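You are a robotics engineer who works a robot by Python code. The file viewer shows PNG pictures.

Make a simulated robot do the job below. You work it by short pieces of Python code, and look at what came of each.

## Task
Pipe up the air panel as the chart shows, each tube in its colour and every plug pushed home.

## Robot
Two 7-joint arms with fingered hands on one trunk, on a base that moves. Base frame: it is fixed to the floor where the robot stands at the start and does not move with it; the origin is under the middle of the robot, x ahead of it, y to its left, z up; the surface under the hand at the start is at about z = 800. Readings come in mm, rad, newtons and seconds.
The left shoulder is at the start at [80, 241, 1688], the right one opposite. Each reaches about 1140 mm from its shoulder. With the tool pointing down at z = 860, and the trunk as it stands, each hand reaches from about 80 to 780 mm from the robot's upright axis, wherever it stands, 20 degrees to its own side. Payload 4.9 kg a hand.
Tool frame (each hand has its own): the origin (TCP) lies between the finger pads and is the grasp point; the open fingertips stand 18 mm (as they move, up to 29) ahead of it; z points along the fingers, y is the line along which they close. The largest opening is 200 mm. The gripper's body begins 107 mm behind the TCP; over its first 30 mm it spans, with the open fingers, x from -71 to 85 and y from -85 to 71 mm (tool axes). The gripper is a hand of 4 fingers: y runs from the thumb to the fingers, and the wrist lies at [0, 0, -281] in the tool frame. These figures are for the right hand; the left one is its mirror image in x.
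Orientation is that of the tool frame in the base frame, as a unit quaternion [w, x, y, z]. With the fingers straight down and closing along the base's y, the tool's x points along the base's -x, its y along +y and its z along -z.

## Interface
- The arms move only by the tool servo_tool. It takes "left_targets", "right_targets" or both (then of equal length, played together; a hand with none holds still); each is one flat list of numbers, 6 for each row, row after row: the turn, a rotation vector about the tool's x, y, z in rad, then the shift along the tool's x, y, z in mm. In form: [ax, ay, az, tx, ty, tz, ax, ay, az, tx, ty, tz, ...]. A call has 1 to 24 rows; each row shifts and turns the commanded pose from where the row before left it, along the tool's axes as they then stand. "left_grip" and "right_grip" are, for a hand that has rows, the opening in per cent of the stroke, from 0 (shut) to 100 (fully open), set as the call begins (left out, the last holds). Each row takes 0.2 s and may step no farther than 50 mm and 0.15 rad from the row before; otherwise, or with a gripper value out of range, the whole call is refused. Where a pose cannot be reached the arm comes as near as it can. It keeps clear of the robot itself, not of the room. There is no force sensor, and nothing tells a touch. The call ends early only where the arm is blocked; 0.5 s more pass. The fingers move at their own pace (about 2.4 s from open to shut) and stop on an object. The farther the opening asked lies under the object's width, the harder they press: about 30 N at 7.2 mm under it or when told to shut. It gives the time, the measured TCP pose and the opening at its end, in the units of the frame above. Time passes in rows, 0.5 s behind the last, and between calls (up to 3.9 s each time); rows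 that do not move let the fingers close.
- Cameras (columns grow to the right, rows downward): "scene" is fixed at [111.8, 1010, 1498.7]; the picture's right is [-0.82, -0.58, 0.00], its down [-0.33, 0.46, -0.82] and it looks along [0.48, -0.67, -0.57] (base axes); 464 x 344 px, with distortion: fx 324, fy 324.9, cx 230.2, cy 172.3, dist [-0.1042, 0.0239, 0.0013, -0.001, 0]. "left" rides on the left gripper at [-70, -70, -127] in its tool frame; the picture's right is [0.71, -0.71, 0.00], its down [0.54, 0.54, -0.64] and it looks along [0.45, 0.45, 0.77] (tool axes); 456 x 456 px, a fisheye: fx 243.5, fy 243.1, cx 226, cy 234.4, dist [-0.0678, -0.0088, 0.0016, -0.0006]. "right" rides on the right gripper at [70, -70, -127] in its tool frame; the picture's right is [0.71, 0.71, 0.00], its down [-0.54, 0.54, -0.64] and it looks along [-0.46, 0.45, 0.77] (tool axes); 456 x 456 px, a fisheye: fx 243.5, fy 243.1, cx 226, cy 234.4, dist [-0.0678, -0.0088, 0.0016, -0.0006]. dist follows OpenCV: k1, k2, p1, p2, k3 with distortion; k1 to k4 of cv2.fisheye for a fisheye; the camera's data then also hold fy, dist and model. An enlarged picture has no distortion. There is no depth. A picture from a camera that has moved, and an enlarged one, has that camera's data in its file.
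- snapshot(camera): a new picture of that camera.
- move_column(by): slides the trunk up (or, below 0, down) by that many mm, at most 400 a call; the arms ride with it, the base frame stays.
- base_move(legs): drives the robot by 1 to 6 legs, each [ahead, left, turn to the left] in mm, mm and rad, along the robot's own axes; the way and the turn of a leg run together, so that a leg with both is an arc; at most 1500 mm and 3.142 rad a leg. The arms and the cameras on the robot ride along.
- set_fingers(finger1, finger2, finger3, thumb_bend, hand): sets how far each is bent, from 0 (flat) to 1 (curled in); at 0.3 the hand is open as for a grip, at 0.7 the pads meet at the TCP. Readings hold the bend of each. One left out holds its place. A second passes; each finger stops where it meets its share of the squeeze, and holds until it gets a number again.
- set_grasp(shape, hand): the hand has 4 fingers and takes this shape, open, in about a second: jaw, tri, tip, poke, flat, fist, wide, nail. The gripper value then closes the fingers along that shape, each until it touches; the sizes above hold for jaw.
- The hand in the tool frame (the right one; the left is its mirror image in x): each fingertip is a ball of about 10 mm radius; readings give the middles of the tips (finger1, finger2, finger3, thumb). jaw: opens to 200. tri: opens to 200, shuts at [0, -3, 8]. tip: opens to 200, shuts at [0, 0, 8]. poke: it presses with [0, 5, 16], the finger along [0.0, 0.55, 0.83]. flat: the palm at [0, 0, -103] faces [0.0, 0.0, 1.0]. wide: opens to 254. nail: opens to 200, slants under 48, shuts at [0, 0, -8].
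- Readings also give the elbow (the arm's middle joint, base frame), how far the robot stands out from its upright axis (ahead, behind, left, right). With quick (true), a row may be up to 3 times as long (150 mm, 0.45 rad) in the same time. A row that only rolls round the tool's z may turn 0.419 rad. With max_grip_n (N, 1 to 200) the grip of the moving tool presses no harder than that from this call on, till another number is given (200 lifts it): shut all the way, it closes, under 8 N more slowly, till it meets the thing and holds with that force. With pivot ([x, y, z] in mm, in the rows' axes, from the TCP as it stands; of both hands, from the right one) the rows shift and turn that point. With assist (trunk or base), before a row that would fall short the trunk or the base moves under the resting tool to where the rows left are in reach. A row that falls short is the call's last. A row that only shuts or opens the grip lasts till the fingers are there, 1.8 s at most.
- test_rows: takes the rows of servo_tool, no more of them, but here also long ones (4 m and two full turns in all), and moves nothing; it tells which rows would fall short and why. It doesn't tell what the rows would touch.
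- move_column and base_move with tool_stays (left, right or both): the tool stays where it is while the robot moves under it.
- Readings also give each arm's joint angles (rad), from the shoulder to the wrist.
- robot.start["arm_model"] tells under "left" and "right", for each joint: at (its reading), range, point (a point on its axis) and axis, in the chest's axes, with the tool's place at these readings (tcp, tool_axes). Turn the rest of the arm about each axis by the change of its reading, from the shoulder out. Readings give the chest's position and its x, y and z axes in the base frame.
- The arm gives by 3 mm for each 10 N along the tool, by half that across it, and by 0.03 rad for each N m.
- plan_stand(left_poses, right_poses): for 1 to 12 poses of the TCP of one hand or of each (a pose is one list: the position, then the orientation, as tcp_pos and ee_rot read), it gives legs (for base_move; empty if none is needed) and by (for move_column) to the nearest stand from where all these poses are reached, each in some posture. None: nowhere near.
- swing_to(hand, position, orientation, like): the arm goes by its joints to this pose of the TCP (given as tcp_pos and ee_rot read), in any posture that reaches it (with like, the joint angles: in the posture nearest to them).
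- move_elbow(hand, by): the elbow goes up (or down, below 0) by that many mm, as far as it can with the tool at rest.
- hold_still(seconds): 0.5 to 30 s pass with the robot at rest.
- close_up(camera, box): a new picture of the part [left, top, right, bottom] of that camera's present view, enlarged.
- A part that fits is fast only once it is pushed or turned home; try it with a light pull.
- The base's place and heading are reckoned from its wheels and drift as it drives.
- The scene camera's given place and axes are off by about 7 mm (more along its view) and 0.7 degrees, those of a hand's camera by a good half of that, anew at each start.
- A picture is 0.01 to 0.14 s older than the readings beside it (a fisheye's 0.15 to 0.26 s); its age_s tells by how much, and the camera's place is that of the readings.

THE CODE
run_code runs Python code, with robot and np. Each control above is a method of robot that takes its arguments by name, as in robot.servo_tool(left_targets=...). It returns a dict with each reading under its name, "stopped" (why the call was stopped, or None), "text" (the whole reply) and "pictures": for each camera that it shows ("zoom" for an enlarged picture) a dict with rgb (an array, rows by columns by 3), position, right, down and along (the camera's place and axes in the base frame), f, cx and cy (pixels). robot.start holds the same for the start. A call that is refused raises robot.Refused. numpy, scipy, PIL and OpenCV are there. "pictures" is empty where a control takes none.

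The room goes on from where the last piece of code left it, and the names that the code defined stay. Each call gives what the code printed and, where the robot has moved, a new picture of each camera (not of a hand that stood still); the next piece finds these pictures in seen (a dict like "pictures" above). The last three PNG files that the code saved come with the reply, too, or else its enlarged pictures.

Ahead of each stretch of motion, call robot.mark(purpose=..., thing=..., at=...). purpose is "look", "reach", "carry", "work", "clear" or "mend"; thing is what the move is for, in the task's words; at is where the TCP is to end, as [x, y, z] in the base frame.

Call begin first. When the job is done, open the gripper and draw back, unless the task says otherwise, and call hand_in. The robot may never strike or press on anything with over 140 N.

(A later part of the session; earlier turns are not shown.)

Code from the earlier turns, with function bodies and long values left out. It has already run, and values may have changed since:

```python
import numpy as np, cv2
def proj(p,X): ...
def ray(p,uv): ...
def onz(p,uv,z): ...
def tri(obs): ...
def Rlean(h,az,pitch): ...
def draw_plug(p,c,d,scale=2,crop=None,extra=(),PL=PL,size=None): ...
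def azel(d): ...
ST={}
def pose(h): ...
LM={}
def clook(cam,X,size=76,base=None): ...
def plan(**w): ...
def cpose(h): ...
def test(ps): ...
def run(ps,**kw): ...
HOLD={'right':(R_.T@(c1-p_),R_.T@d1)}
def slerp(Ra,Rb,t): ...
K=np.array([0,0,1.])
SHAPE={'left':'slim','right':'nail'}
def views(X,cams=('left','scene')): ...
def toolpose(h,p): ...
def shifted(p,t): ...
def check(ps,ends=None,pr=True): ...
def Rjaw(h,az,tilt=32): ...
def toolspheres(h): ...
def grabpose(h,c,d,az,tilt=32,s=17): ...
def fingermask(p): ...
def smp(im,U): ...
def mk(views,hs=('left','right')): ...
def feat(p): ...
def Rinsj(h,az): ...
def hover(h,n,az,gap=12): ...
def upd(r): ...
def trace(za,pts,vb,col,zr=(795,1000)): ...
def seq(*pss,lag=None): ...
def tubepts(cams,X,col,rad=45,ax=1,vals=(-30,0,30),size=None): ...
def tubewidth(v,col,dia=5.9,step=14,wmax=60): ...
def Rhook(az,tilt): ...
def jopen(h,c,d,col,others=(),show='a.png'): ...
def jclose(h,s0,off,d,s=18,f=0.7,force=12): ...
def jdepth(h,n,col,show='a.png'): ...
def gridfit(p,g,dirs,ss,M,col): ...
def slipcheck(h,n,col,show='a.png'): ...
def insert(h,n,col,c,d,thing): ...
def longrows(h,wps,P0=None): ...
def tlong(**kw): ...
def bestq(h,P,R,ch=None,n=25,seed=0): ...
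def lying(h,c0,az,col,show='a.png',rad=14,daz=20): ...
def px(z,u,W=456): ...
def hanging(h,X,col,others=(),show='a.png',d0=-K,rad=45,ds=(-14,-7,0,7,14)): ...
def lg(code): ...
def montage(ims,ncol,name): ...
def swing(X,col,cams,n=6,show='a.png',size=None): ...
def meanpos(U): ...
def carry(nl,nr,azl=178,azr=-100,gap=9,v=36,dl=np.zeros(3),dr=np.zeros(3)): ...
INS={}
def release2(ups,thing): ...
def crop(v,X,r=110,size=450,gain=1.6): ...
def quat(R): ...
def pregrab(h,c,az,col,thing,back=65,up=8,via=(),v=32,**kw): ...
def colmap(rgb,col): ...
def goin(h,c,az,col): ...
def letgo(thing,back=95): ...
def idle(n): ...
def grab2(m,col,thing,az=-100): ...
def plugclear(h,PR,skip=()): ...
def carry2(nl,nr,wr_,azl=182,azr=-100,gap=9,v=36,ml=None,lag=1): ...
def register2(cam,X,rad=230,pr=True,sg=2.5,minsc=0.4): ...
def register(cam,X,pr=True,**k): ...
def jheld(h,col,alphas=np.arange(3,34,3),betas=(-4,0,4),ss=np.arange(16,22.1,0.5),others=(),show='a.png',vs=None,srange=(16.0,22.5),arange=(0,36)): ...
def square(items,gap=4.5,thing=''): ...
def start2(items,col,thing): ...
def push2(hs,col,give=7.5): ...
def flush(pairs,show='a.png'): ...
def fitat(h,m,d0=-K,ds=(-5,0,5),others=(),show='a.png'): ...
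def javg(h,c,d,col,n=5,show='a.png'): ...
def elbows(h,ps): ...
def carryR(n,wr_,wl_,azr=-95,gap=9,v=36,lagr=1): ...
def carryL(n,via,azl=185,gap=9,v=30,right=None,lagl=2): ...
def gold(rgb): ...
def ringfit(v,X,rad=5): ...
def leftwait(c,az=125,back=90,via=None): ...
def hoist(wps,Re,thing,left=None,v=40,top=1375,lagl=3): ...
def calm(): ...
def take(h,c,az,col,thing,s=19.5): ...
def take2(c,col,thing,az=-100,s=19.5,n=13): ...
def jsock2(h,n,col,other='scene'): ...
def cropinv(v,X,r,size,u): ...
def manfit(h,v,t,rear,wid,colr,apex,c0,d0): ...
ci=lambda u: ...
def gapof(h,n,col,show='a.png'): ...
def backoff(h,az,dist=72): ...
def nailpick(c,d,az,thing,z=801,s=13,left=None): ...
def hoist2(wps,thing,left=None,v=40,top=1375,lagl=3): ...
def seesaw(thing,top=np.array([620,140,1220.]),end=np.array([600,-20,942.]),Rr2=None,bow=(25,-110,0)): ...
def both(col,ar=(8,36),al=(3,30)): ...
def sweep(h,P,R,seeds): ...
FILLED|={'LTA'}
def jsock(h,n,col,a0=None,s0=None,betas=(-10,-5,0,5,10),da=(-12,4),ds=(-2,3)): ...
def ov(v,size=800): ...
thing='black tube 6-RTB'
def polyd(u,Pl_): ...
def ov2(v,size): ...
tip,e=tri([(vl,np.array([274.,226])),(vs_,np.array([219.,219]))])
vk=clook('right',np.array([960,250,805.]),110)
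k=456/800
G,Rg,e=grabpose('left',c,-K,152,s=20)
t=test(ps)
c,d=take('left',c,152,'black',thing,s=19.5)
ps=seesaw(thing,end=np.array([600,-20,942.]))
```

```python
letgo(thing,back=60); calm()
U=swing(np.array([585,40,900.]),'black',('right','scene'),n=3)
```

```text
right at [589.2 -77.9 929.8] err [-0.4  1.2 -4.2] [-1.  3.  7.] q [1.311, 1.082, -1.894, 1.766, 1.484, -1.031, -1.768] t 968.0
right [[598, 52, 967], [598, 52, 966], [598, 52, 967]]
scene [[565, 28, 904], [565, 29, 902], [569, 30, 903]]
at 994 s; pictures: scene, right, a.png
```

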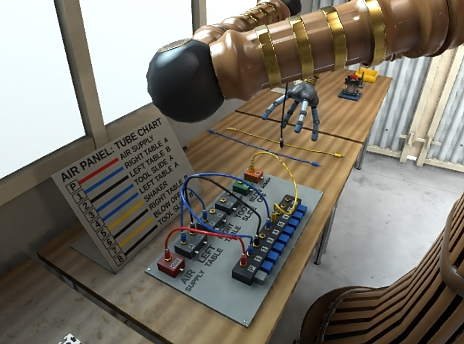

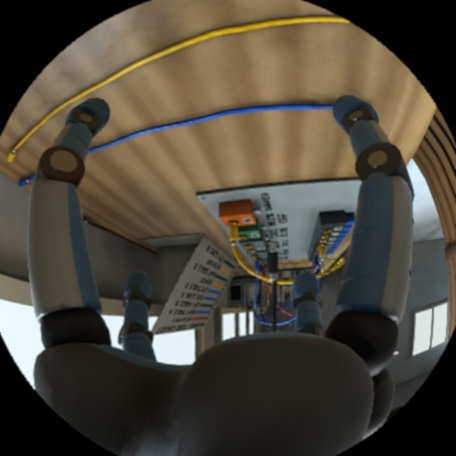

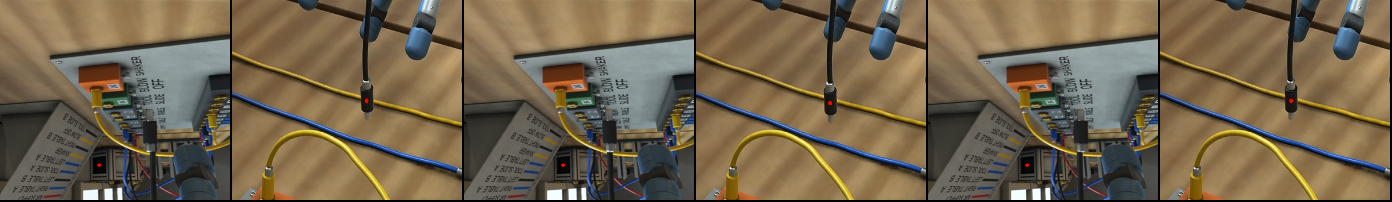

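```python
vr=U['right'][2][0]; vs_=U['scene'][2][0]
m,e=tri([(vr,np.array([(1081-928)*456/230,134*456/200])),(vs_,U['scene'][2][1])]); print(m.round(1),e)
calm(); c,d=fitat('right',m,others=('scene',))
```

```text
[546.8  76.6 931.2] [0.5, 0.5]
fit [545.2  82.9 915.9] (120.0, -78.1) 2.7
at 995 s; pictures: a.png
```

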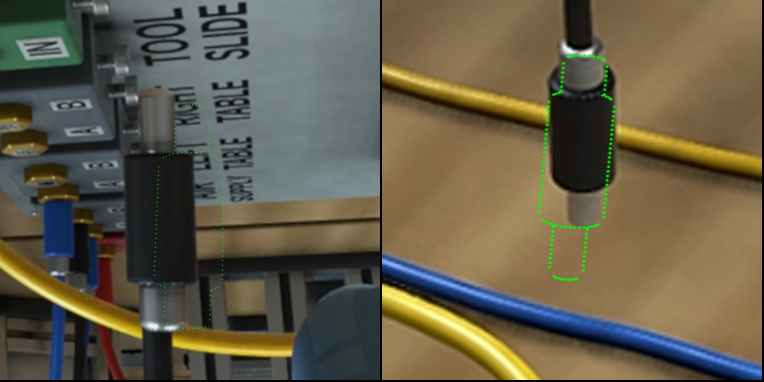

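```python
vl=clook('left',m,110); vr=clook('right',m,110); full=robot.snapshot(camera='left')['pictures']['left']
montage([vl['rgb'],vr['rgb'],full['rgb'],clook('scene',np.array([600,110,1240.]),110)['rgb']],4,'a.png')
```

```text
at 995 s; pictures: a.png
```

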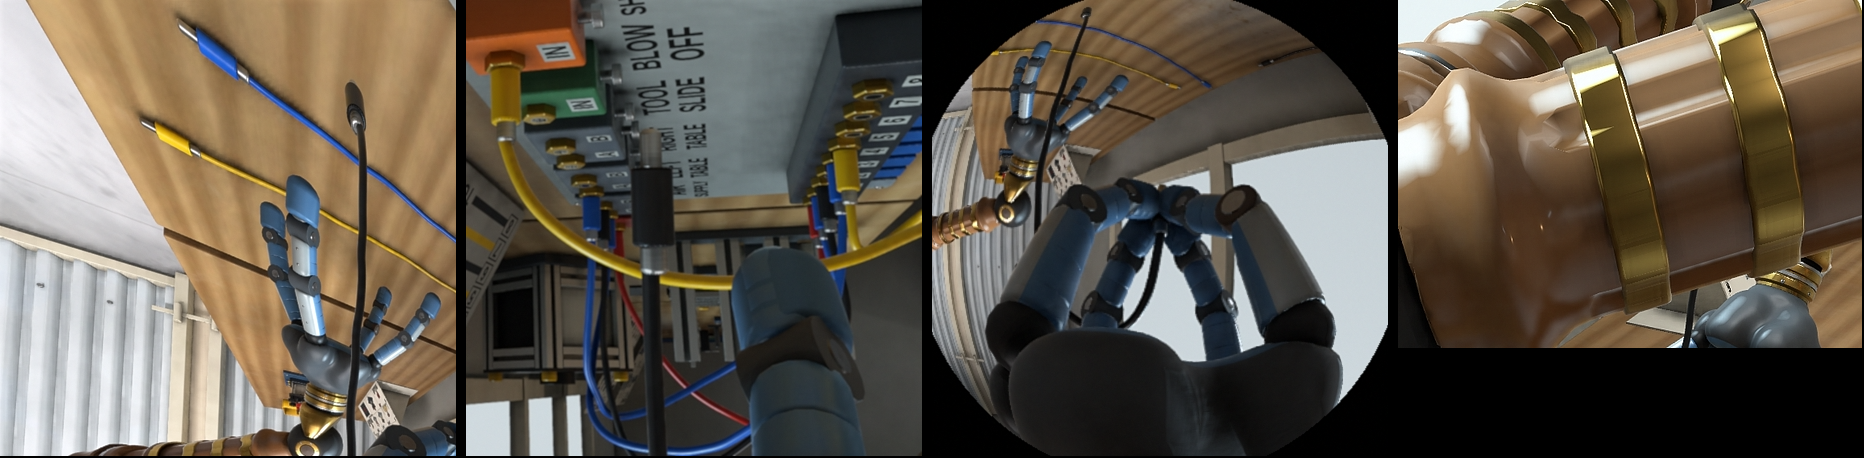

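```python
m,e=tri([(vl,np.array([354.,105])),(vr,np.array([654-466.,207]))]); print(m.round(1),e)
c,d=fitat('right',m,others=('scene','left'))
```

```text
[551.2  68.7 929.9] [1.25, 1.25]
fit [552.6  66.  917.5] (-100.3, -79.3) 13.8
at 995 s; pictures: a.png
```

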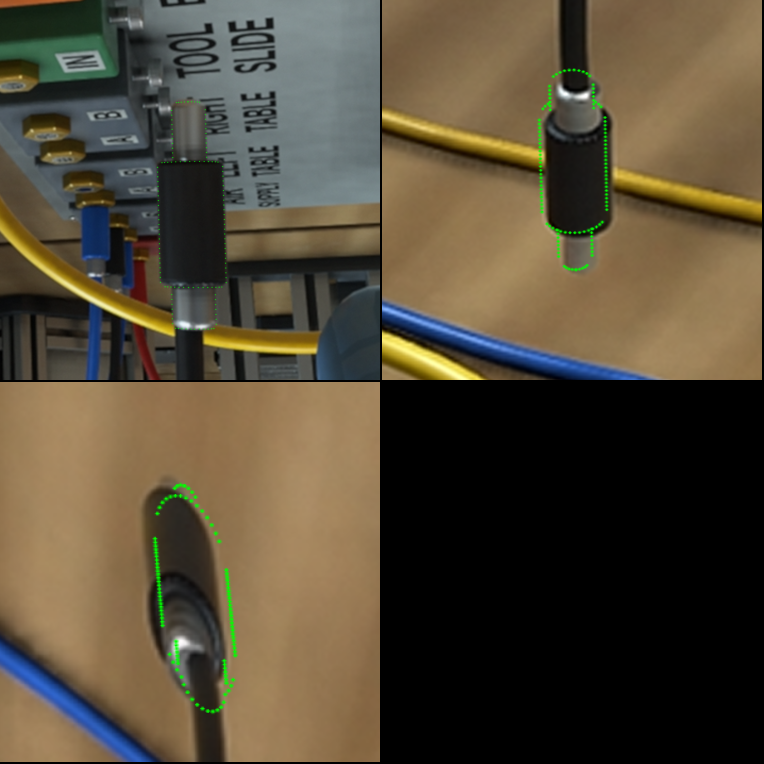

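```python
c,d=take2(c+[0,1.5,0],'black',thing)
```

```text
[132, 133, 133, 133, 131, 120, 99, 78, 58, 39, 23, 10, 2, 0]
right at [551.5  64.4 943.9] err [-0.7  2.  -2.4] [-1.  3.  5.] q [1.192, 1.011, -1.93, 1.962, 1.222, -1.019, -1.384] t 998.4
[[9.4, -6.6, 23.2], [9.3, -6.5, 23.4]]
s 18.8 off [0.1 2.8 1.9] alpha 44.3
right at [550.2  67.1 943.7] err [-0.9  2.5 -2.9] [-1.  3.  5.] q [1.19, 1.009, -1.932, 1.963, 1.218, -1.019, -1.379] t 999.1
right at [550.2  67.  943.8] err [-0.9  2.4 -2.8] [-1.  3.  5.] q [1.19, 1.009, -1.932, 1.963, 1.218, -1.019, -1.379] t 1000.2
[[15.5, 0.0, 7.5], [0.1, 13.7, 7.0], [-14.8, -1.7, 7.2], [-0.6, -16.4, 7.1]] 15.0
[(1814, 25, 19.7), (1772, 25, 19.6), (1667, 26, 19.2), (1648, 27, 19.1), (1633, 27, 18.9), (1152, 16, 20.9), (919, 3, 19.8)]
right plug [552.8  73.2 918.5] (78.7, -83.2) 1814 | tool [ 6.  -6.9 25. ] [ 0.3  -0.3   0.91] alpha 25.0 toward -46 | s 18.8 xy [ 0.4 -1.2]
[(1046, 12, 18.5), (1031, 11, 19.0), (929, 13, 17.9), (905, 11, 18.9), (878, 10, 18.9), (743, 5, 16.6), (692, 6, 17.0)]
left plug [ 629.3  131.  1201.4] (-43.6, -53.3) 1046 | tool [-1.3 -4.1 24.5] [-0.11 -0.17  0.98] alpha 11.7 toward -123 | s 16.9 xy [ 0.5 -1.2]
at 1000 s; pictures: scene, right, b.png, a.png
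```

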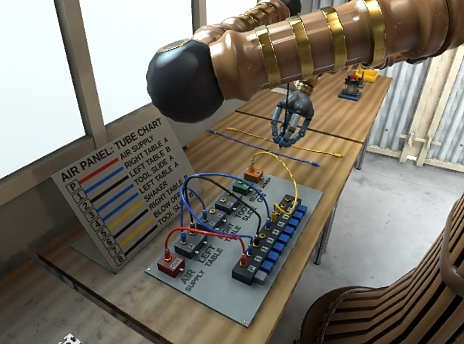

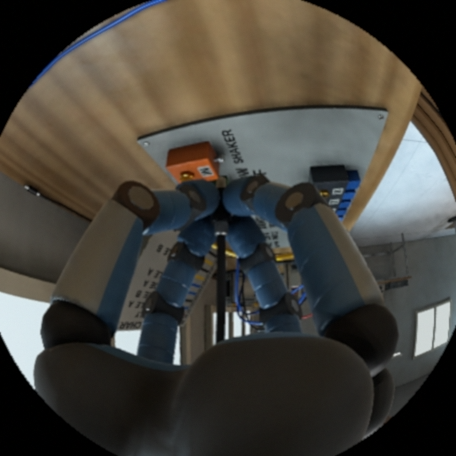

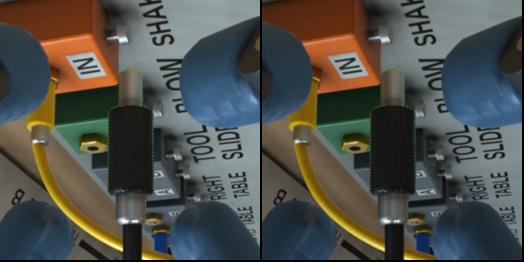

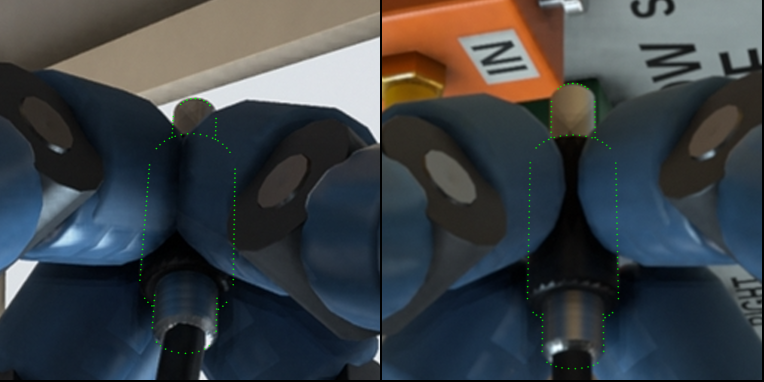

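```python
print('plugclear',[plugclear('right',hover('right','RTB',a,-13)) for a in(-110,-95,-80)])
ps,Hr=carryR('RTB',[(565,95,1015),(585,230,1020),(0,-40,75),(0,-6,25)],[((630,190,1285),Rjaw('left',125,48)),((625,340,1285),Rjaw('left',112,48)),((615,480,1215),Rjaw('left',102,46)),((612,520,1170),Rjaw('left',100,45))],azr=-95)
print(Hr.round())
```

```text
plugclear [11.3, 13.3, 14.7]
15 every row is in reach
row, L-R, L-tube, R-tube, chord
0 140 | 1 164 | 2 183 | 3 169 | 4 173 | 5 175 | 6 173 | 7 168 | 8 161 | 9 151 | 10 141 | 11 133 | 12 123 | 13 122 | 14 131 | 15 136
[291, 316, 331, 309, 305, 306, 304, 300, 291, 279, 267, 258, 250, 260, 281, 293]
(array([ 1.4 ,  1.28, -1.6 ,  1.81,  1.97, -1.2 , -1.89]), array([ 183.,  844., 1363.]))
[587. 426. 893.]
at 1000 s; pictures: scene
```

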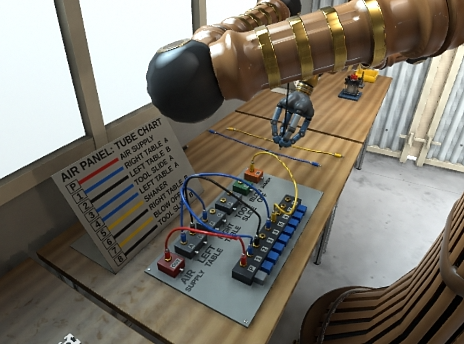

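```python
def carry2(n,wr_,off1,Rl1,azr=-95,gap=9,v=34,fo=None):
    """right along waypoints; left rides at an offset that blends from the present one to off1"""
    Pl,Rl=cpose('left'); Pr,Rr=cpose('right'); Hr,RHr=hover('right',n,azr,gap)
    W=[(np.array(w,float) if w[2]>500 else Hr+w) for w in wr_]
    pr_=plan(right=[(w,slerp(Rr,RHr,min(1,(i+1)/max(1,len(W)-1)))) for i,w in enumerate(W)]+[(Hr,RHr)],v=v)
    P_=pr_['right'][0]; N=len(P_); u=np.linspace(0,1,N); u=u*u*(3-2*u); o0=Pl-Pr
    dip=np.sin(np.pi*np.linspace(0,1,N))**0.7*18
    PL_=np.array([p+(1-a)*o0+a*np.array(off1,float)-[0,0,b] for p,a,b in zip(P_,u,np.nan_to_num(dip))]); PL_[0]=Pl
    ps={'right':pr_['right'],'left':(PL_,np.array([slerp(Rl,Rl1,a) for a in u]))}
    t=test(ps); print(N-1,t); check(ps); print([int(np.linalg.norm(a-b)) for a,b in zip(PL_,P_)]); print(elbows('left',ps),PL_[-1].round()); return ps,Hr,t.startswith('every')
ps,Hr,ok=carry2('RTB',[(565,95,1015),(585,230,1020),(0,-40,75),(0,-6,25)],(25,90,272),Rjaw('left',100,45),azr=-92)
```

```text
15 every row is in reach
row, L-R, L-tube, R-tube, chord
0 140 | 1 134 | 2 129 | 3 125 | 4 122 | 5 120 | 6 119 | 7 118 | 8 118 | 9 119 | 10 120 | 11 121 | 12 122 | 13 124 | 14 126 | 15 130
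[291, 286, 282, 279, 276, 274, 273, 272, 271, 271, 272, 274, 275, 278, 281, 287]
(array([ 1.39,  1.28, -1.61,  1.81,  1.96, -1.19, -1.89]), array([ 184.,  843., 1359.])) [ 612.  516. 1165.]
at 1000 s; pictures: scene
```

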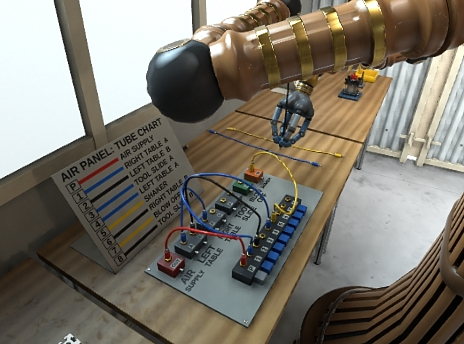

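```python
robot.mark(purpose='carry',thing=thing,at=Hr.tolist()); run(ps)
c,d=jsock2('right','RTB','black')
```

```text
right at [586.4 427.5 890.8] err [-0.7  1.9 -2. ] [-0.  0.  7.] q [0.176, 0.967, -1.642, 1.403, 1.105, -0.995, -1.075] t 1004.5
left at [ 611.   516.4 1165.3] err [-1.1  0.8  0.5] [ 3. -1.  1.] q [1.407, 1.248, -1.578, 1.845, 1.923, -1.22, -1.855] t 1004.5
reg right [ 2.1  1.2 -0.3] sd [0.1 0.4 0.4] [('3', 0.5, 0.3), ('RTB', 0.9, 0.0), ('TSA', 0.71, 0.1), ('TSB', 0.81, 0.0)]
[(1134, 21, 21.6), (1016, 28, 22.1), (962, 22, 21.7), (866, 26, 19.7), (862, 21, 22.0), (816, 27, 19.5), (809, 22, 21.8)]
right plug [587.7 430.9 862.6] (64.5, -86.2) 1134 | tool [ 4.8 -7.5 27. ] [ 0.23 -0.28  0.93] alpha 21.5 toward -50 | s 20.4 xy [ 0.1 -1.7]
tip-hole [-1.7  2.5  5.7] (64.5, -86.2)
at 1012 s; pictures: scene, right, left, a.png
```

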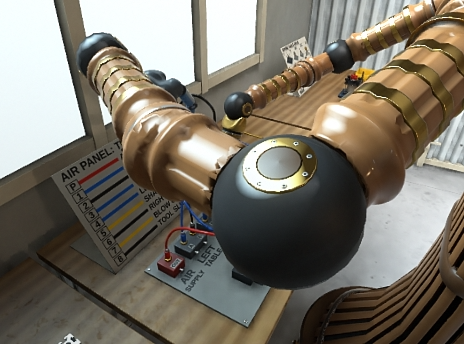

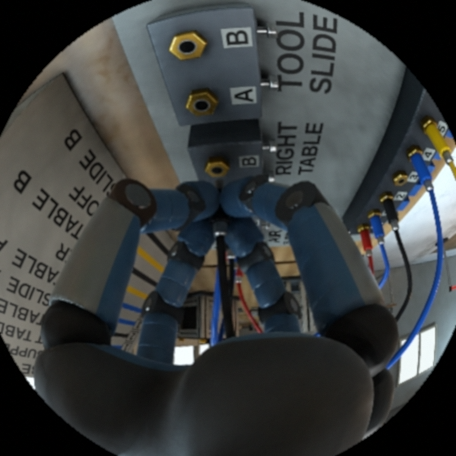

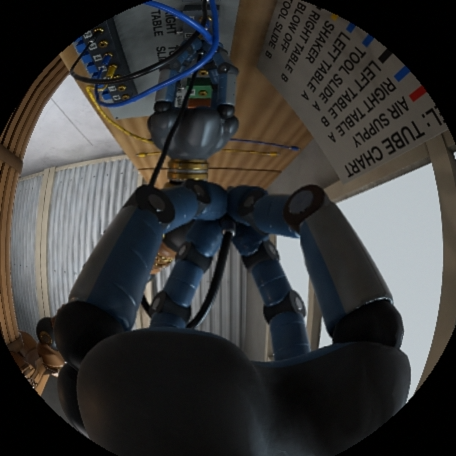

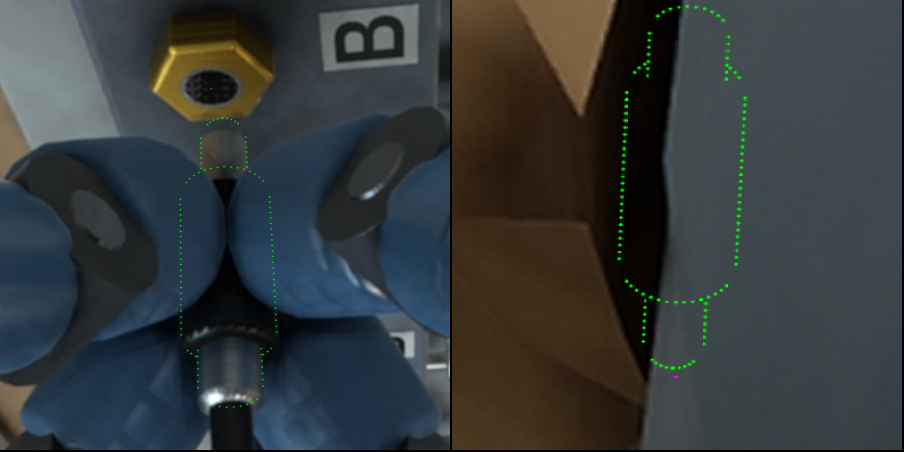

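```python
HOLD['right']=(np.array([6,-6.9,25.]),np.array([0.295,-0.303,0.906])/np.linalg.norm([0.295,-0.303,0.906]))
t=register('right',LM['RTB']); v=views(LM['RTB']+[0,0,20],('right',))[0]; p_,R_=toolpose('right',v); ct,dt=HOLD['right']; c0=p_-t+R_@ct; d0=R_@dt
im0=draw_plug(shifted(v,t),c0,d0,3,34,size=600,extra=[LM['RTB']]); print('old hold tip-hole',(c0+13*d0-LM['RTB']).round(1),azel(d0))
c,d,im=jsock('right','RTB','black',da=(-5,4),ds=(-1.2,0.8),betas=(-4,0,4))
montage([im0,cv2.resize(im,(600,600))],2,'a.png')
```

```text
reg right [ 2.1  1.3 -0.4] sd [0.1 0.4 0.4] [('3', 0.51, 0.3), ('RTB', 0.92, 0.0), ('TSA', 0.7, 0.2), ('TSB', 0.81, 0.0)]
old hold tip-hole [-3.3  0.5  7.4] (-116.7, -89.8)
reg right [ 2.1  1.3 -0.4] sd [0.1 0.4 0.4] [('3', 0.51, 0.3), ('RTB', 0.9, 0.0), ('TSA', 0.7, 0.2), ('TSB', 0.8, 0.0)]
[(1028, 26, 19.7), (1023, 26, 19.7), (998, 26, 19.6), (781, 27, 19.6), (537, 21, 21.7), (385, 21, 21.7), (383, 21, 21.7)]
right plug [587.4 429.3 864.5] (-70.3, -88.9) 1028 | tool [ 5.5 -7.8 24.6] [ 0.3  -0.32  0.9 ] alpha 25.9 toward -47 | s 18.4 xy [ 0.  -1.9]
tip-hole [-2.3 -0.2  7.7] (-70.3, -88.9)
at 1013 s; pictures: a.png
```

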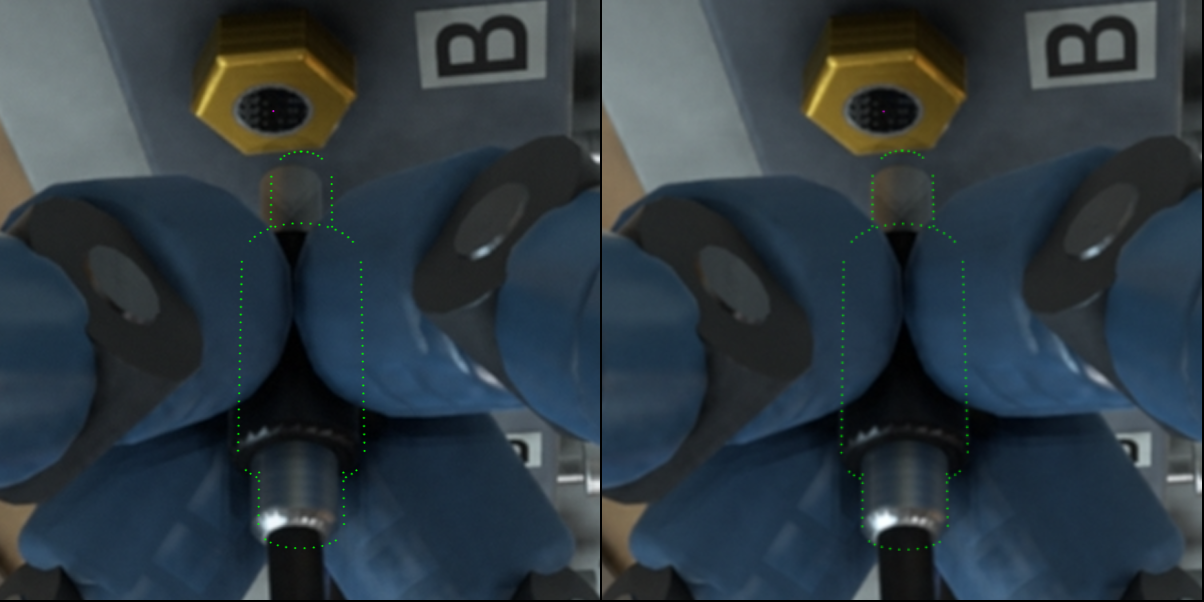

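```python
vv=shifted(v,t); X=c-12*d; r=int(27*vv['f']/np.linalg.norm(X-vv['position'])); im=crop(vv,X,r=r,size=900,gain=2.2); print(r)
montage([im],1,'a.png')
```

```text
118
at 1013 s; pictures: a.png
```

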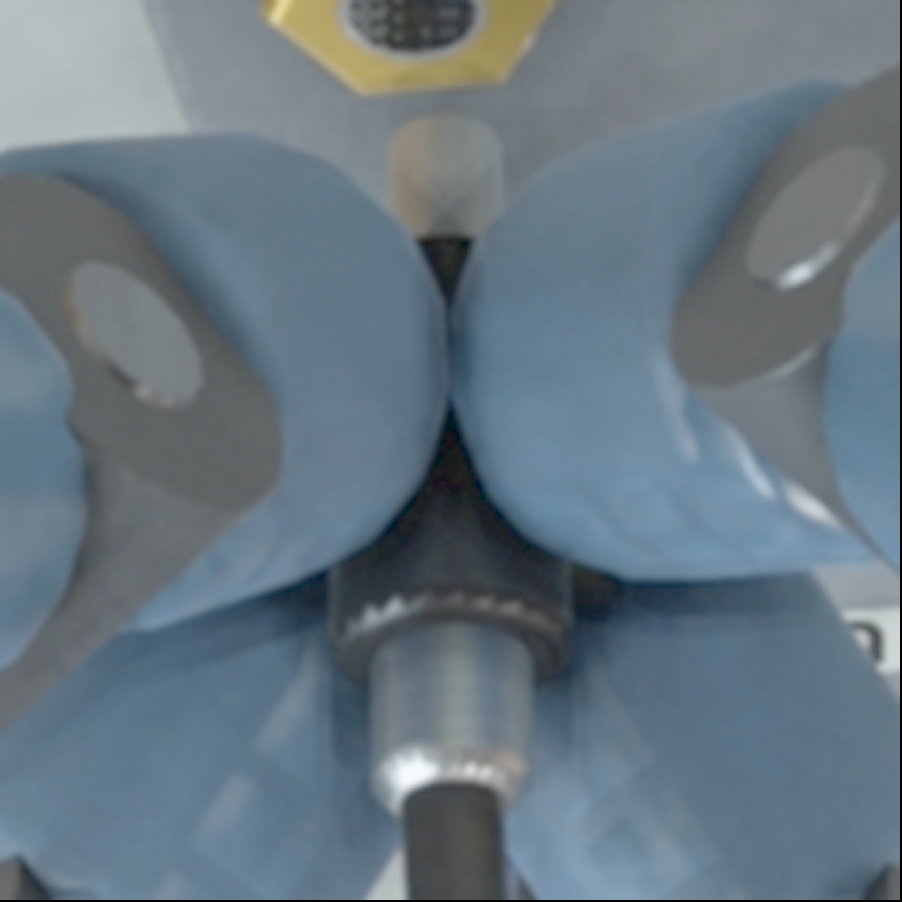

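```python
ci=lambda u: cropinv(vv,X,r,900,u)
c,d=manfit('right',vv,t,ci((451,650)),241*2*r/900,ci((452,797)),ci((447,115)),c,d)
print('tip-hole',(c+13*d-LM['RTB']).round(1),azel(d))
montage([draw_plug(vv,c,d,3,34,size=600,extra=[LM['RTB']])],1,'a.png')
```

```text
res [ 0.2  1.2 -1.4  0.  -0.9  0.2 -0.1 -1.1  0.5  0. ] sd [0.42 0.64 0.48 0.02 0.01]
right plug [587.3 430.4 865.3] (83.3, -86.3) None | tool [ 4.6 -6.7 24.3] [ 0.25 -0.26  0.93] alpha 21.2 toward -47 | s 17.5 xy [ 0.3 -2.1]
tip-hole [-2.3  2.   8.5] (83.3, -86.3)
at 1013 s; pictures: a.png
```

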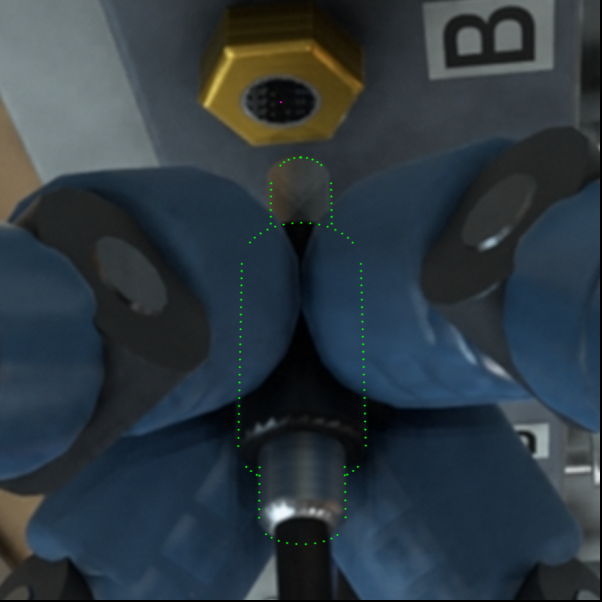

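```python
ok=start2([('right','RTB',c,d)],'black',thing)
if ok: push2(('right',),'black',give=8)
```

```text
right at [586.9 426.2 877.9] err [-2.8  0.2 -0.4] [ 1. -3.  6.] q [0.124, 0.977, -1.637, 1.346, 1.108, -1.03, -1.066] t 1014.3
right no-slip tip-hole [-0.5  0.5 -4.1] slip -1.5 give 1.6
right at [587.7 425.2 867.7] err [-2.  -0.8  4.4] [ 1. -3.  6.] q [0.115, 0.965, -1.635, 1.319, 1.103, -1.018, -1.082] t 1016.1
right gap if no slip -1.6 give 6.4
at 1019 s; pictures: scene, right, b.png, a.png
```

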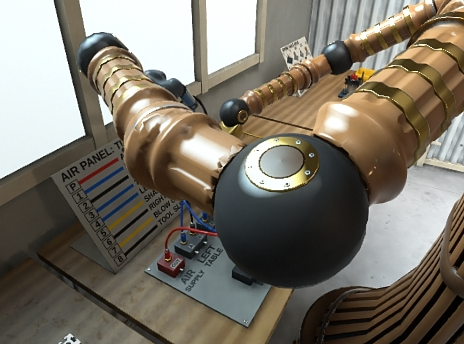

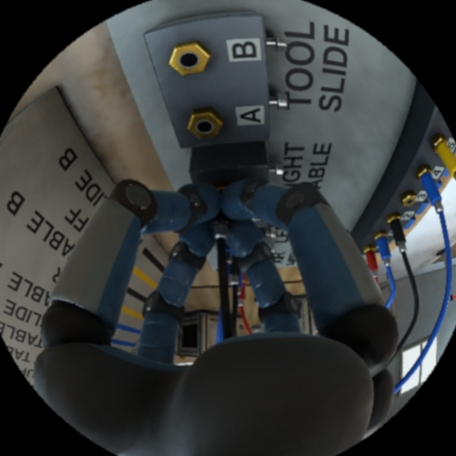

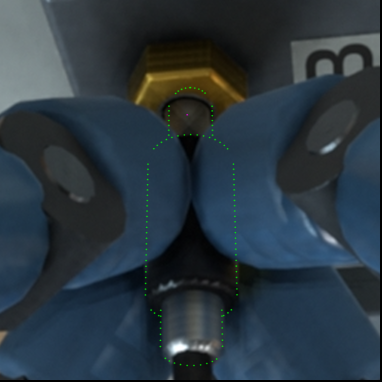

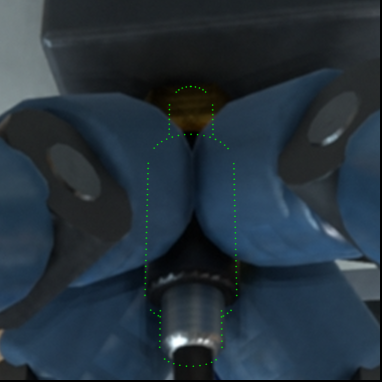

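```python
release2({'right':INS['right'][-1]+1.5},thing)
flush([('right','RTB'),('left','RTB')])
```

```text
right at [587.8 426.2 867.5] err [-1.9  0.2 -3.7] [-6. -2.  1.] q [0.119, 0.967, -1.635, 1.328, 1.101, -1.025, -1.077] t 1020.9
right at [587.5 425.8 867.6] err [-2.2 -0.2 -3.6] [-0. -1.  4.] q [0.12, 0.963, -1.635, 1.33, 1.101, -1.021, -1.079] t 1022.5
at 1030 s; pictures: scene, right, a.png
```

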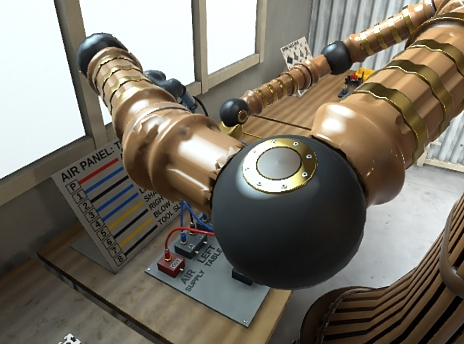

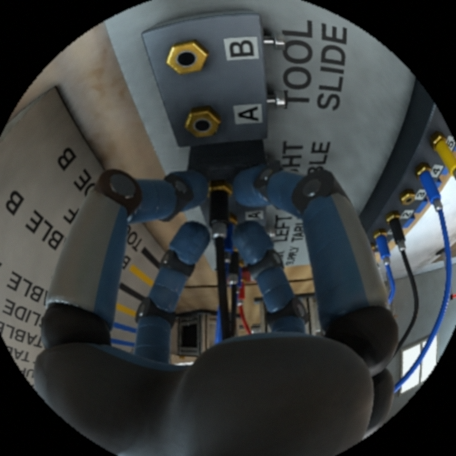

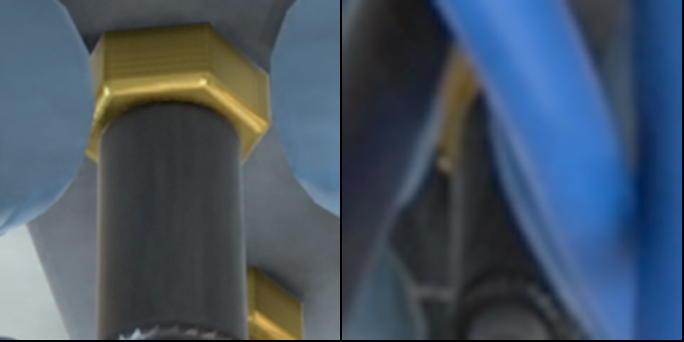

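```python
FILLED.add('RTB'); P,R=cpose('right'); Rb=Rlean('right',173,0)
WR=backoff('right',-92)+[(np.array([575,270,990.]),slerp(R,Rb,0.15)),(np.array([545,130,1015.]),slerp(R,Rb,0.55)),(np.array([500,0,990.]),slerp(R,Rb,0.9))]
Pl,Rl=cpose('left')
WL=[(np.array([575,480,1140.]),Rjaw('left',104,30)),(np.array([505,400,1112.]),Rjaw('left',130,16))]
pr_=plan(right=WR,v=38); pl_=plan(left=WL,n=11); ps=seq(pr_,pl_,lag=[0,len(pr_['right'][0])-12]); t=test(ps); print(len(pr_['right'][0])-1,t); check(ps)
print('plugclear 6',[plugclear('left',hover('left','6',a,-13)) for a in(160,175,185,200)])
```

```text
15 every row is in reach
row, L-R, L-tube, R-tube, chord
0 131 | 1 118 | 2 136 | 3 162 | 4 177 | 5 178 | 6 180 | 7 186 | 8 195 | 9 208 | 10 221 | 11 232 | 12 244 | 13 256 | 14 266 | 15 271
plugclear 6 [-0.4, 6.0, 5.6, 0.6]
at 1035 s; pictures: scene
```

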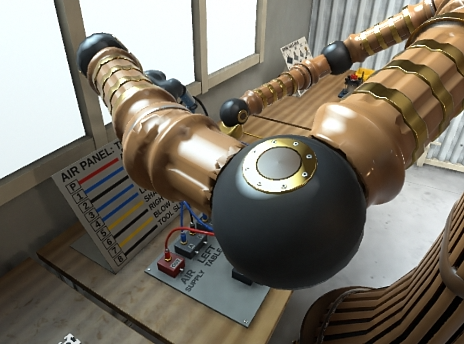

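```python
robot.mark(purpose='carry',thing=thing,at=[420,315,893]); run(ps)
montage([clook('right',np.array([540,410,1050.]),200)['rgb'],clook('scene',np.array([520,400,1020.]),170)['rgb'],clook('left',np.array([420,315,860.]),110)['rgb']],3,'a.png')
```

```text
right at [500.1  -1.2 988.5] err [ 0.1 -1.2 -1.5] [0. 4. 4.] q [1.052, 1.134, -1.881, 2.162, 1.04, -1.536, -0.361] t 1038.9
left at [ 503.   397.6 1111.3] err [-2.  -2.4 -0.7] [ 2.  2. -4.] q [1.201, 1.428, -1.801, 2.382, 1.21, -1.257, -0.44] t 1038.9
at 1041 s; pictures: scene, right, left, a.png
```

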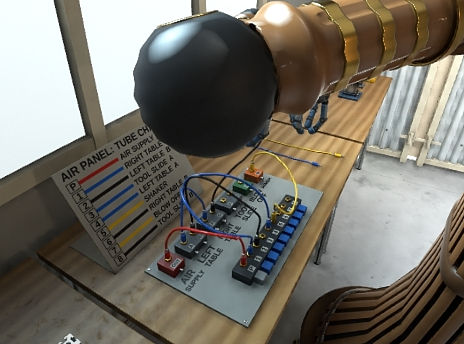

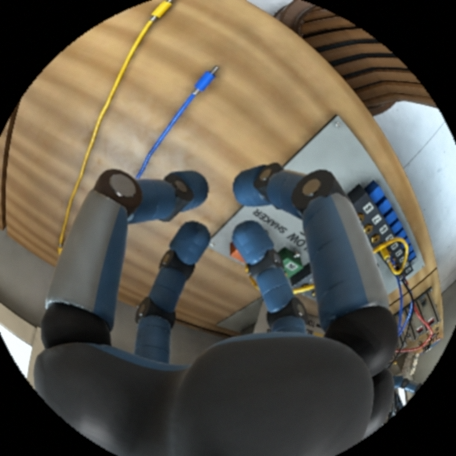

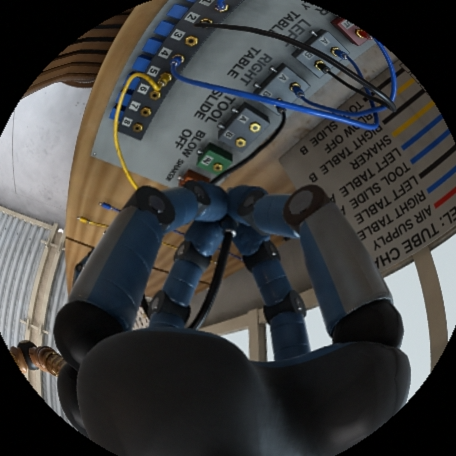

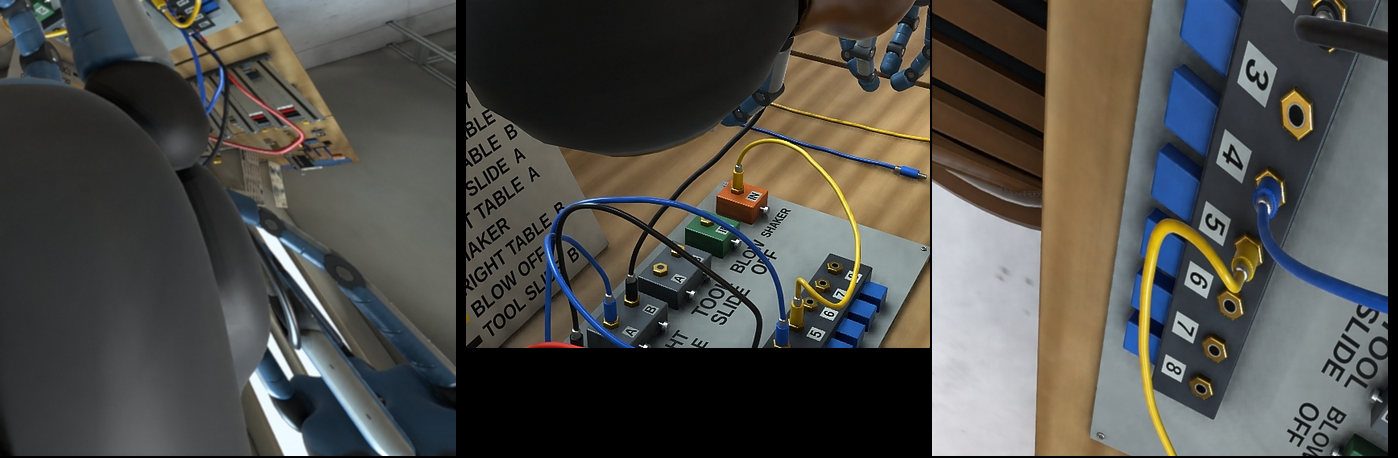

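```python
v2=clook('left',np.array([420,315,860.]),110); v1=clook('scene',np.array([520,400,1020.]),170)
t2=register('left',LM['6']); v2s=shifted(v2,t2)
rp=np.array([(1243,268),(1237,287),(1215,262),(1190,235),(1168,226),(1152,245),(1146,300),(1147,370),(1165,450)],float)-[932,0]
sp=np.array([(800,279),(815,291),(827,300),(838,305),(848,301),(853,290),(857,260),(855,235),(850,215)],float)-[466,0]
for u in sp:
    w=ray(v1,u); o=v1['position']; T=np.arange(780,1180,1.0); X=o+T[:,None]*w; dd=np.array([polyd(proj(v2s,x),rp) for x in X]); ok=(X[:,2]>845)&(X[:,2]<1000); dd[~ok]=99
    idx=[i for i in range(1,len(T)-1) if dd[i]<=dd[i-1] and dd[i]<dd[i+1] and dd[i]<12]; print([(X[i].round().tolist(),round(dd[i],1)) for i in idx])
montage([v1['rgb'],v2['rgb']],2,'a.png')
```

```text
reg left [ 1.4 -0.7  0.5] sd [0.3 0.7 1.4] [('3', 0.6, 0.2), ('6', 0.69, 0.0), ('8', 0.6, 0.2), ('TSA', 0.69, 0.2), ('TSB', 0.85, 0.2), ('BLOW', 0.76, 0.4)]
[([413.0, 363.0, 913.0], np.float64(0.2))]
[([394.0, 364.0, 907.0], np.float64(0.1))]
[([382.0, 359.0, 897.0], np.float64(0.0))]
[([374.0, 346.0, 885.0], np.float64(0.5))]
[([371.0, 326.0, 878.0], np.float64(0.1))]
[([375.0, 307.0, 878.0], np.float64(0.2))]
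[([388.0, 273.0, 892.0], np.float64(0.2))]
[([404.0, 249.0, 905.0], np.float64(0.1))]
[([417.0, 240.0, 923.0], np.float64(0.1))]
at 1050 s; pictures: a.png
```

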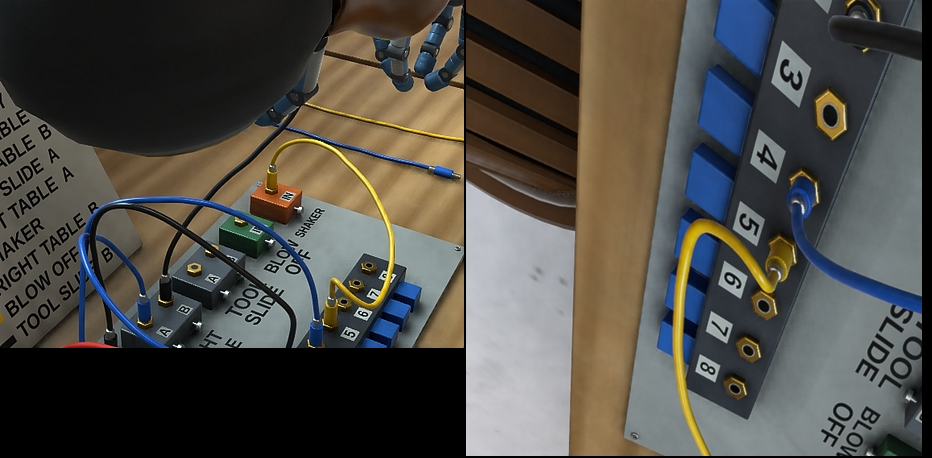

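```python
YEL=np.array([(417,353,879),(413,358,910),(394,362,905),(382,358,896),(373,345,884),(371,326,878),(375,307,878),(388,273,892),(404,249,905),(417,238,920),(460,207,937),(512,185,948),(560,174,939),(600,166,912),(612,165,879)],float)
upd(robot.set_grasp(shape='nail',hand='right')); SHAPE['right']='nail'
ps,Hl,ok=carryL('6',[((455,325,1050),0.6)],azl=182,right=[(np.array([456,-50,905.]),Rlean('right',173,0))],lagl=0)
assert ok
robot.mark(purpose='carry',thing=thing,at=Hl.tolist()); run(ps,right_grip=13)
c,d=jsock2('left','6','black')
```

```text
12 every row is in reach plugclear 7.9
row, L-R, L-tube, R-tube, chord
0 239 | 1 243 | 2 251 | 3 261 | 4 254 | 5 235 | 6 217 | 7 198 | 8 181 | 9 171 | 10 167 | 11 162 | 12 160
left at [418.2 314.  892.3] err [-0.7 -0.4  1.2] [ 2. -2.  1.] q [1.063, 0.972, -2.238, 2.25, 0.508, -1.464, 0.691] t 1059.5
right at [456.9 -50.8 902.1] err [ 0.9 -0.8 -2.9] [2. 4. 2.] q [1.199, 1.094, -2.094, 2.126, 0.89, -1.435, -0.346] t 1059.5
reg left [1.4 0.9 0.1] sd [0.6 0.2 0.7] [('3', 0.82, 0.2), ('6', 0.75, 0.0), ('8', 0.58, 0.2), ('TSB', 0.74, 0.2)]
[(694, 12, 19.3), (670, 13, 16.0), (665, 12, 19.1), (646, 12, 16.1), (620, 10, 18.3), (589, 14, 17.2), (513, 9, 17.0)]
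left plug [421.3 308.5 865.9] (-64.6, -75.5) 694 | tool [-4.2  1.8 25.9] [-0.2   0.06  0.98] alpha 12.3 toward 162 | s 18.3 xy [-0.5  0.6]
tip-hole [  1.3 -10.6   9. ] (-64.6, -75.5)
at 1069 s; pictures: scene, right, left, a.png
```

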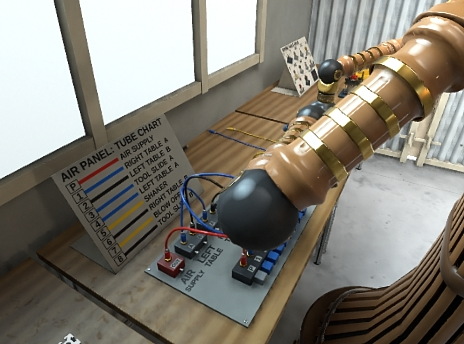

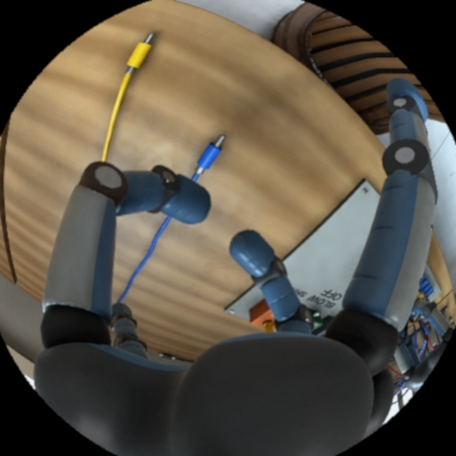

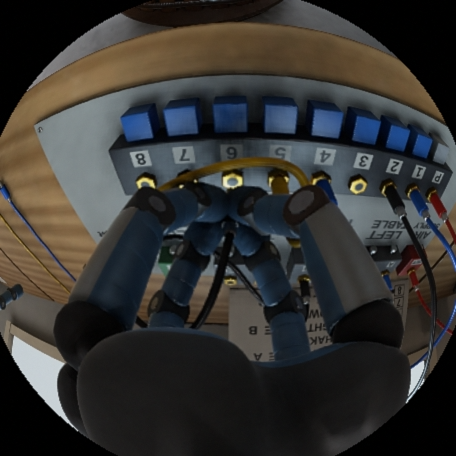

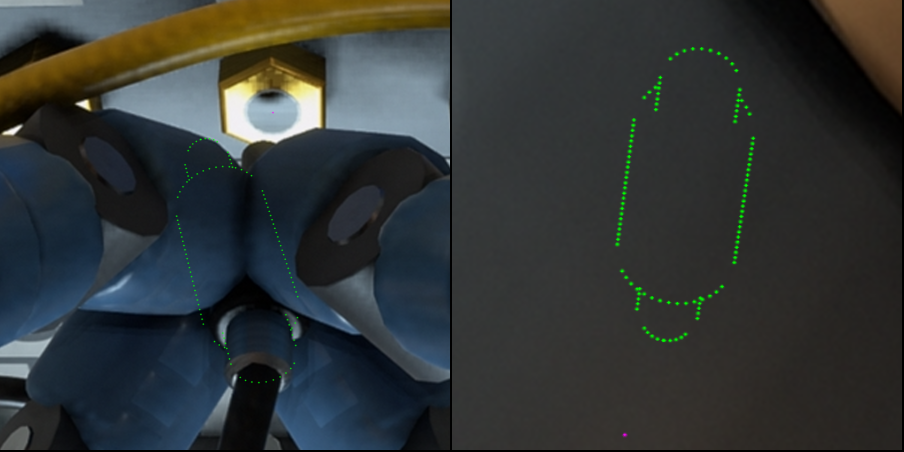

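```python
def prep(h,n,gain=2.2):
    t=register(h,LM[n]); v=views(LM[n]+[0,0,20],(h,))[0]; vv=shifted(v,t); p_,R_=toolpose(h,v); X=p_-t+R_@[0,0,12]; r=int(27*vv['f']/np.linalg.norm(X-vv['position']))
    montage([crop(vv,X,r=r,size=900,gain=gain)],1,'a.png'); return dict(h=h,n=n,t=t,vv=vv,X=X,r=r)
def mfit(M,rear,wid,colr,apex):
    ci=lambda u: cropinv(M['vv'],M['X'],M['r'],900,u); n=M['n']
    c,d=manfit(M['h'],M['vv'],M['t'],ci(rear),wid*2*M['r']/900,ci(colr),ci(apex),M['X']-12*K,np.array([0.01,0.01,-1.])/1.0001)
    print('tip-hole',(c+13*d-LM[n]).round(1),azel(d)); montage([draw_plug(M['vv'],c,d,3,34,size=600,extra=[LM[n]])],1,'a.png'); return c,d
M_=prep('left','6',2.6)
```

```text
reg left [1.3 0.9 0.1] sd [0.6 0.2 0.7] [('3', 0.83, 0.2), ('6', 0.59, 0.0), ('8', 0.57, 0.2), ('TSB', 0.74, 0.2)]
at 1077 s; pictures: a.png
```

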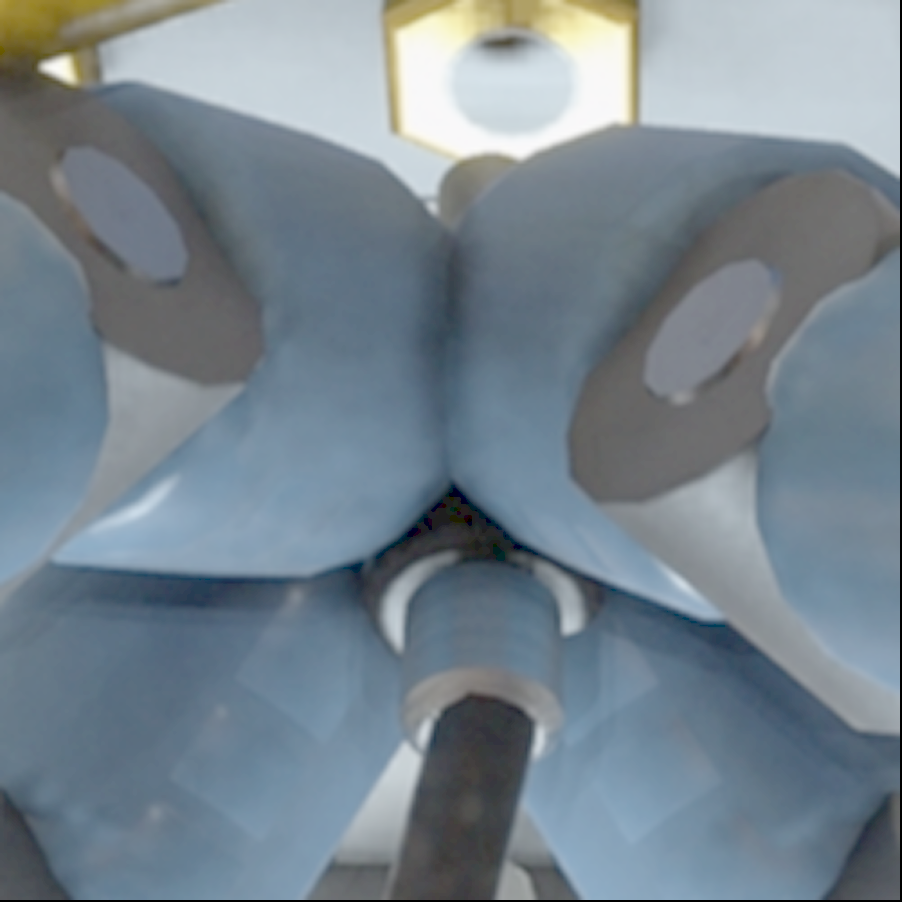

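```python
c,d=mfit(M_,(483,614),242,(483,735),(493,153))
```

```text
res [-0.2  0.5 -0.9 -0.3 -0.4 -0.8 -0.   0.5 -2.7  0.1] sd [0.62 0.39 0.68 0.01 0.01]
left plug [420.4 314.9 868. ] (-30.5, -86.8) None | tool [ 0.1 -2.8 23.5] [-0.1  -0.12  0.99] alpha 8.8 toward -130 | s 15.6 xy [ 1.6 -1. ]
tip-hole [-0.4 -1.6 10.6] (-30.5, -86.8)
at 1077 s; pictures: a.png
```

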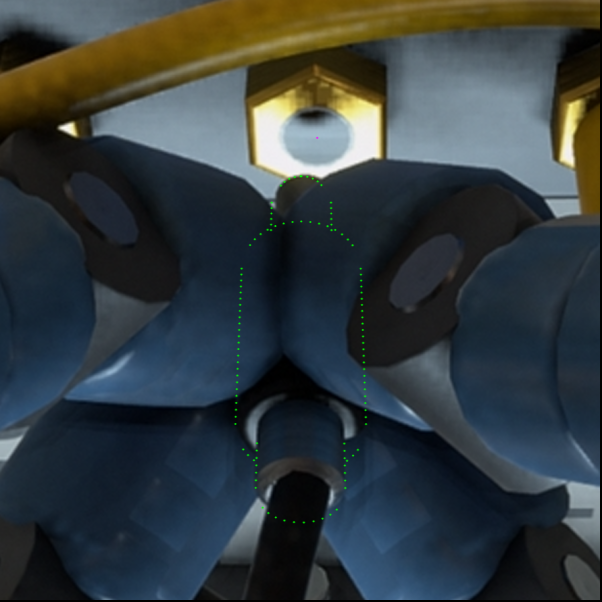

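```python
ok=start2([('left','6',c+[0,0.3,0],d)],'black',thing)
if ok: push2(('left',),'black',give=8)
```

```text
left at [418.8 313.5 875.8] err [-2.3 -1.1  1.3] [-1. -2.  3.] q [1.035, 0.958, -2.218, 2.194, 0.56, -1.471, 0.667] t 1079.0
left no-slip tip-hole [-1.   0.2 -4.2] slip -2.0 give 0.1
left at [418.1 313.7 868.2] err [-3.  -0.9  8.7] [ 1. -5.  1.] q [1.035, 0.953, -2.229, 2.176, 0.546, -1.456, 0.665] t 1080.7
left gap if no slip -0.1 give 7.5
at 1081 s; pictures: scene, left, b.png, a.png
```

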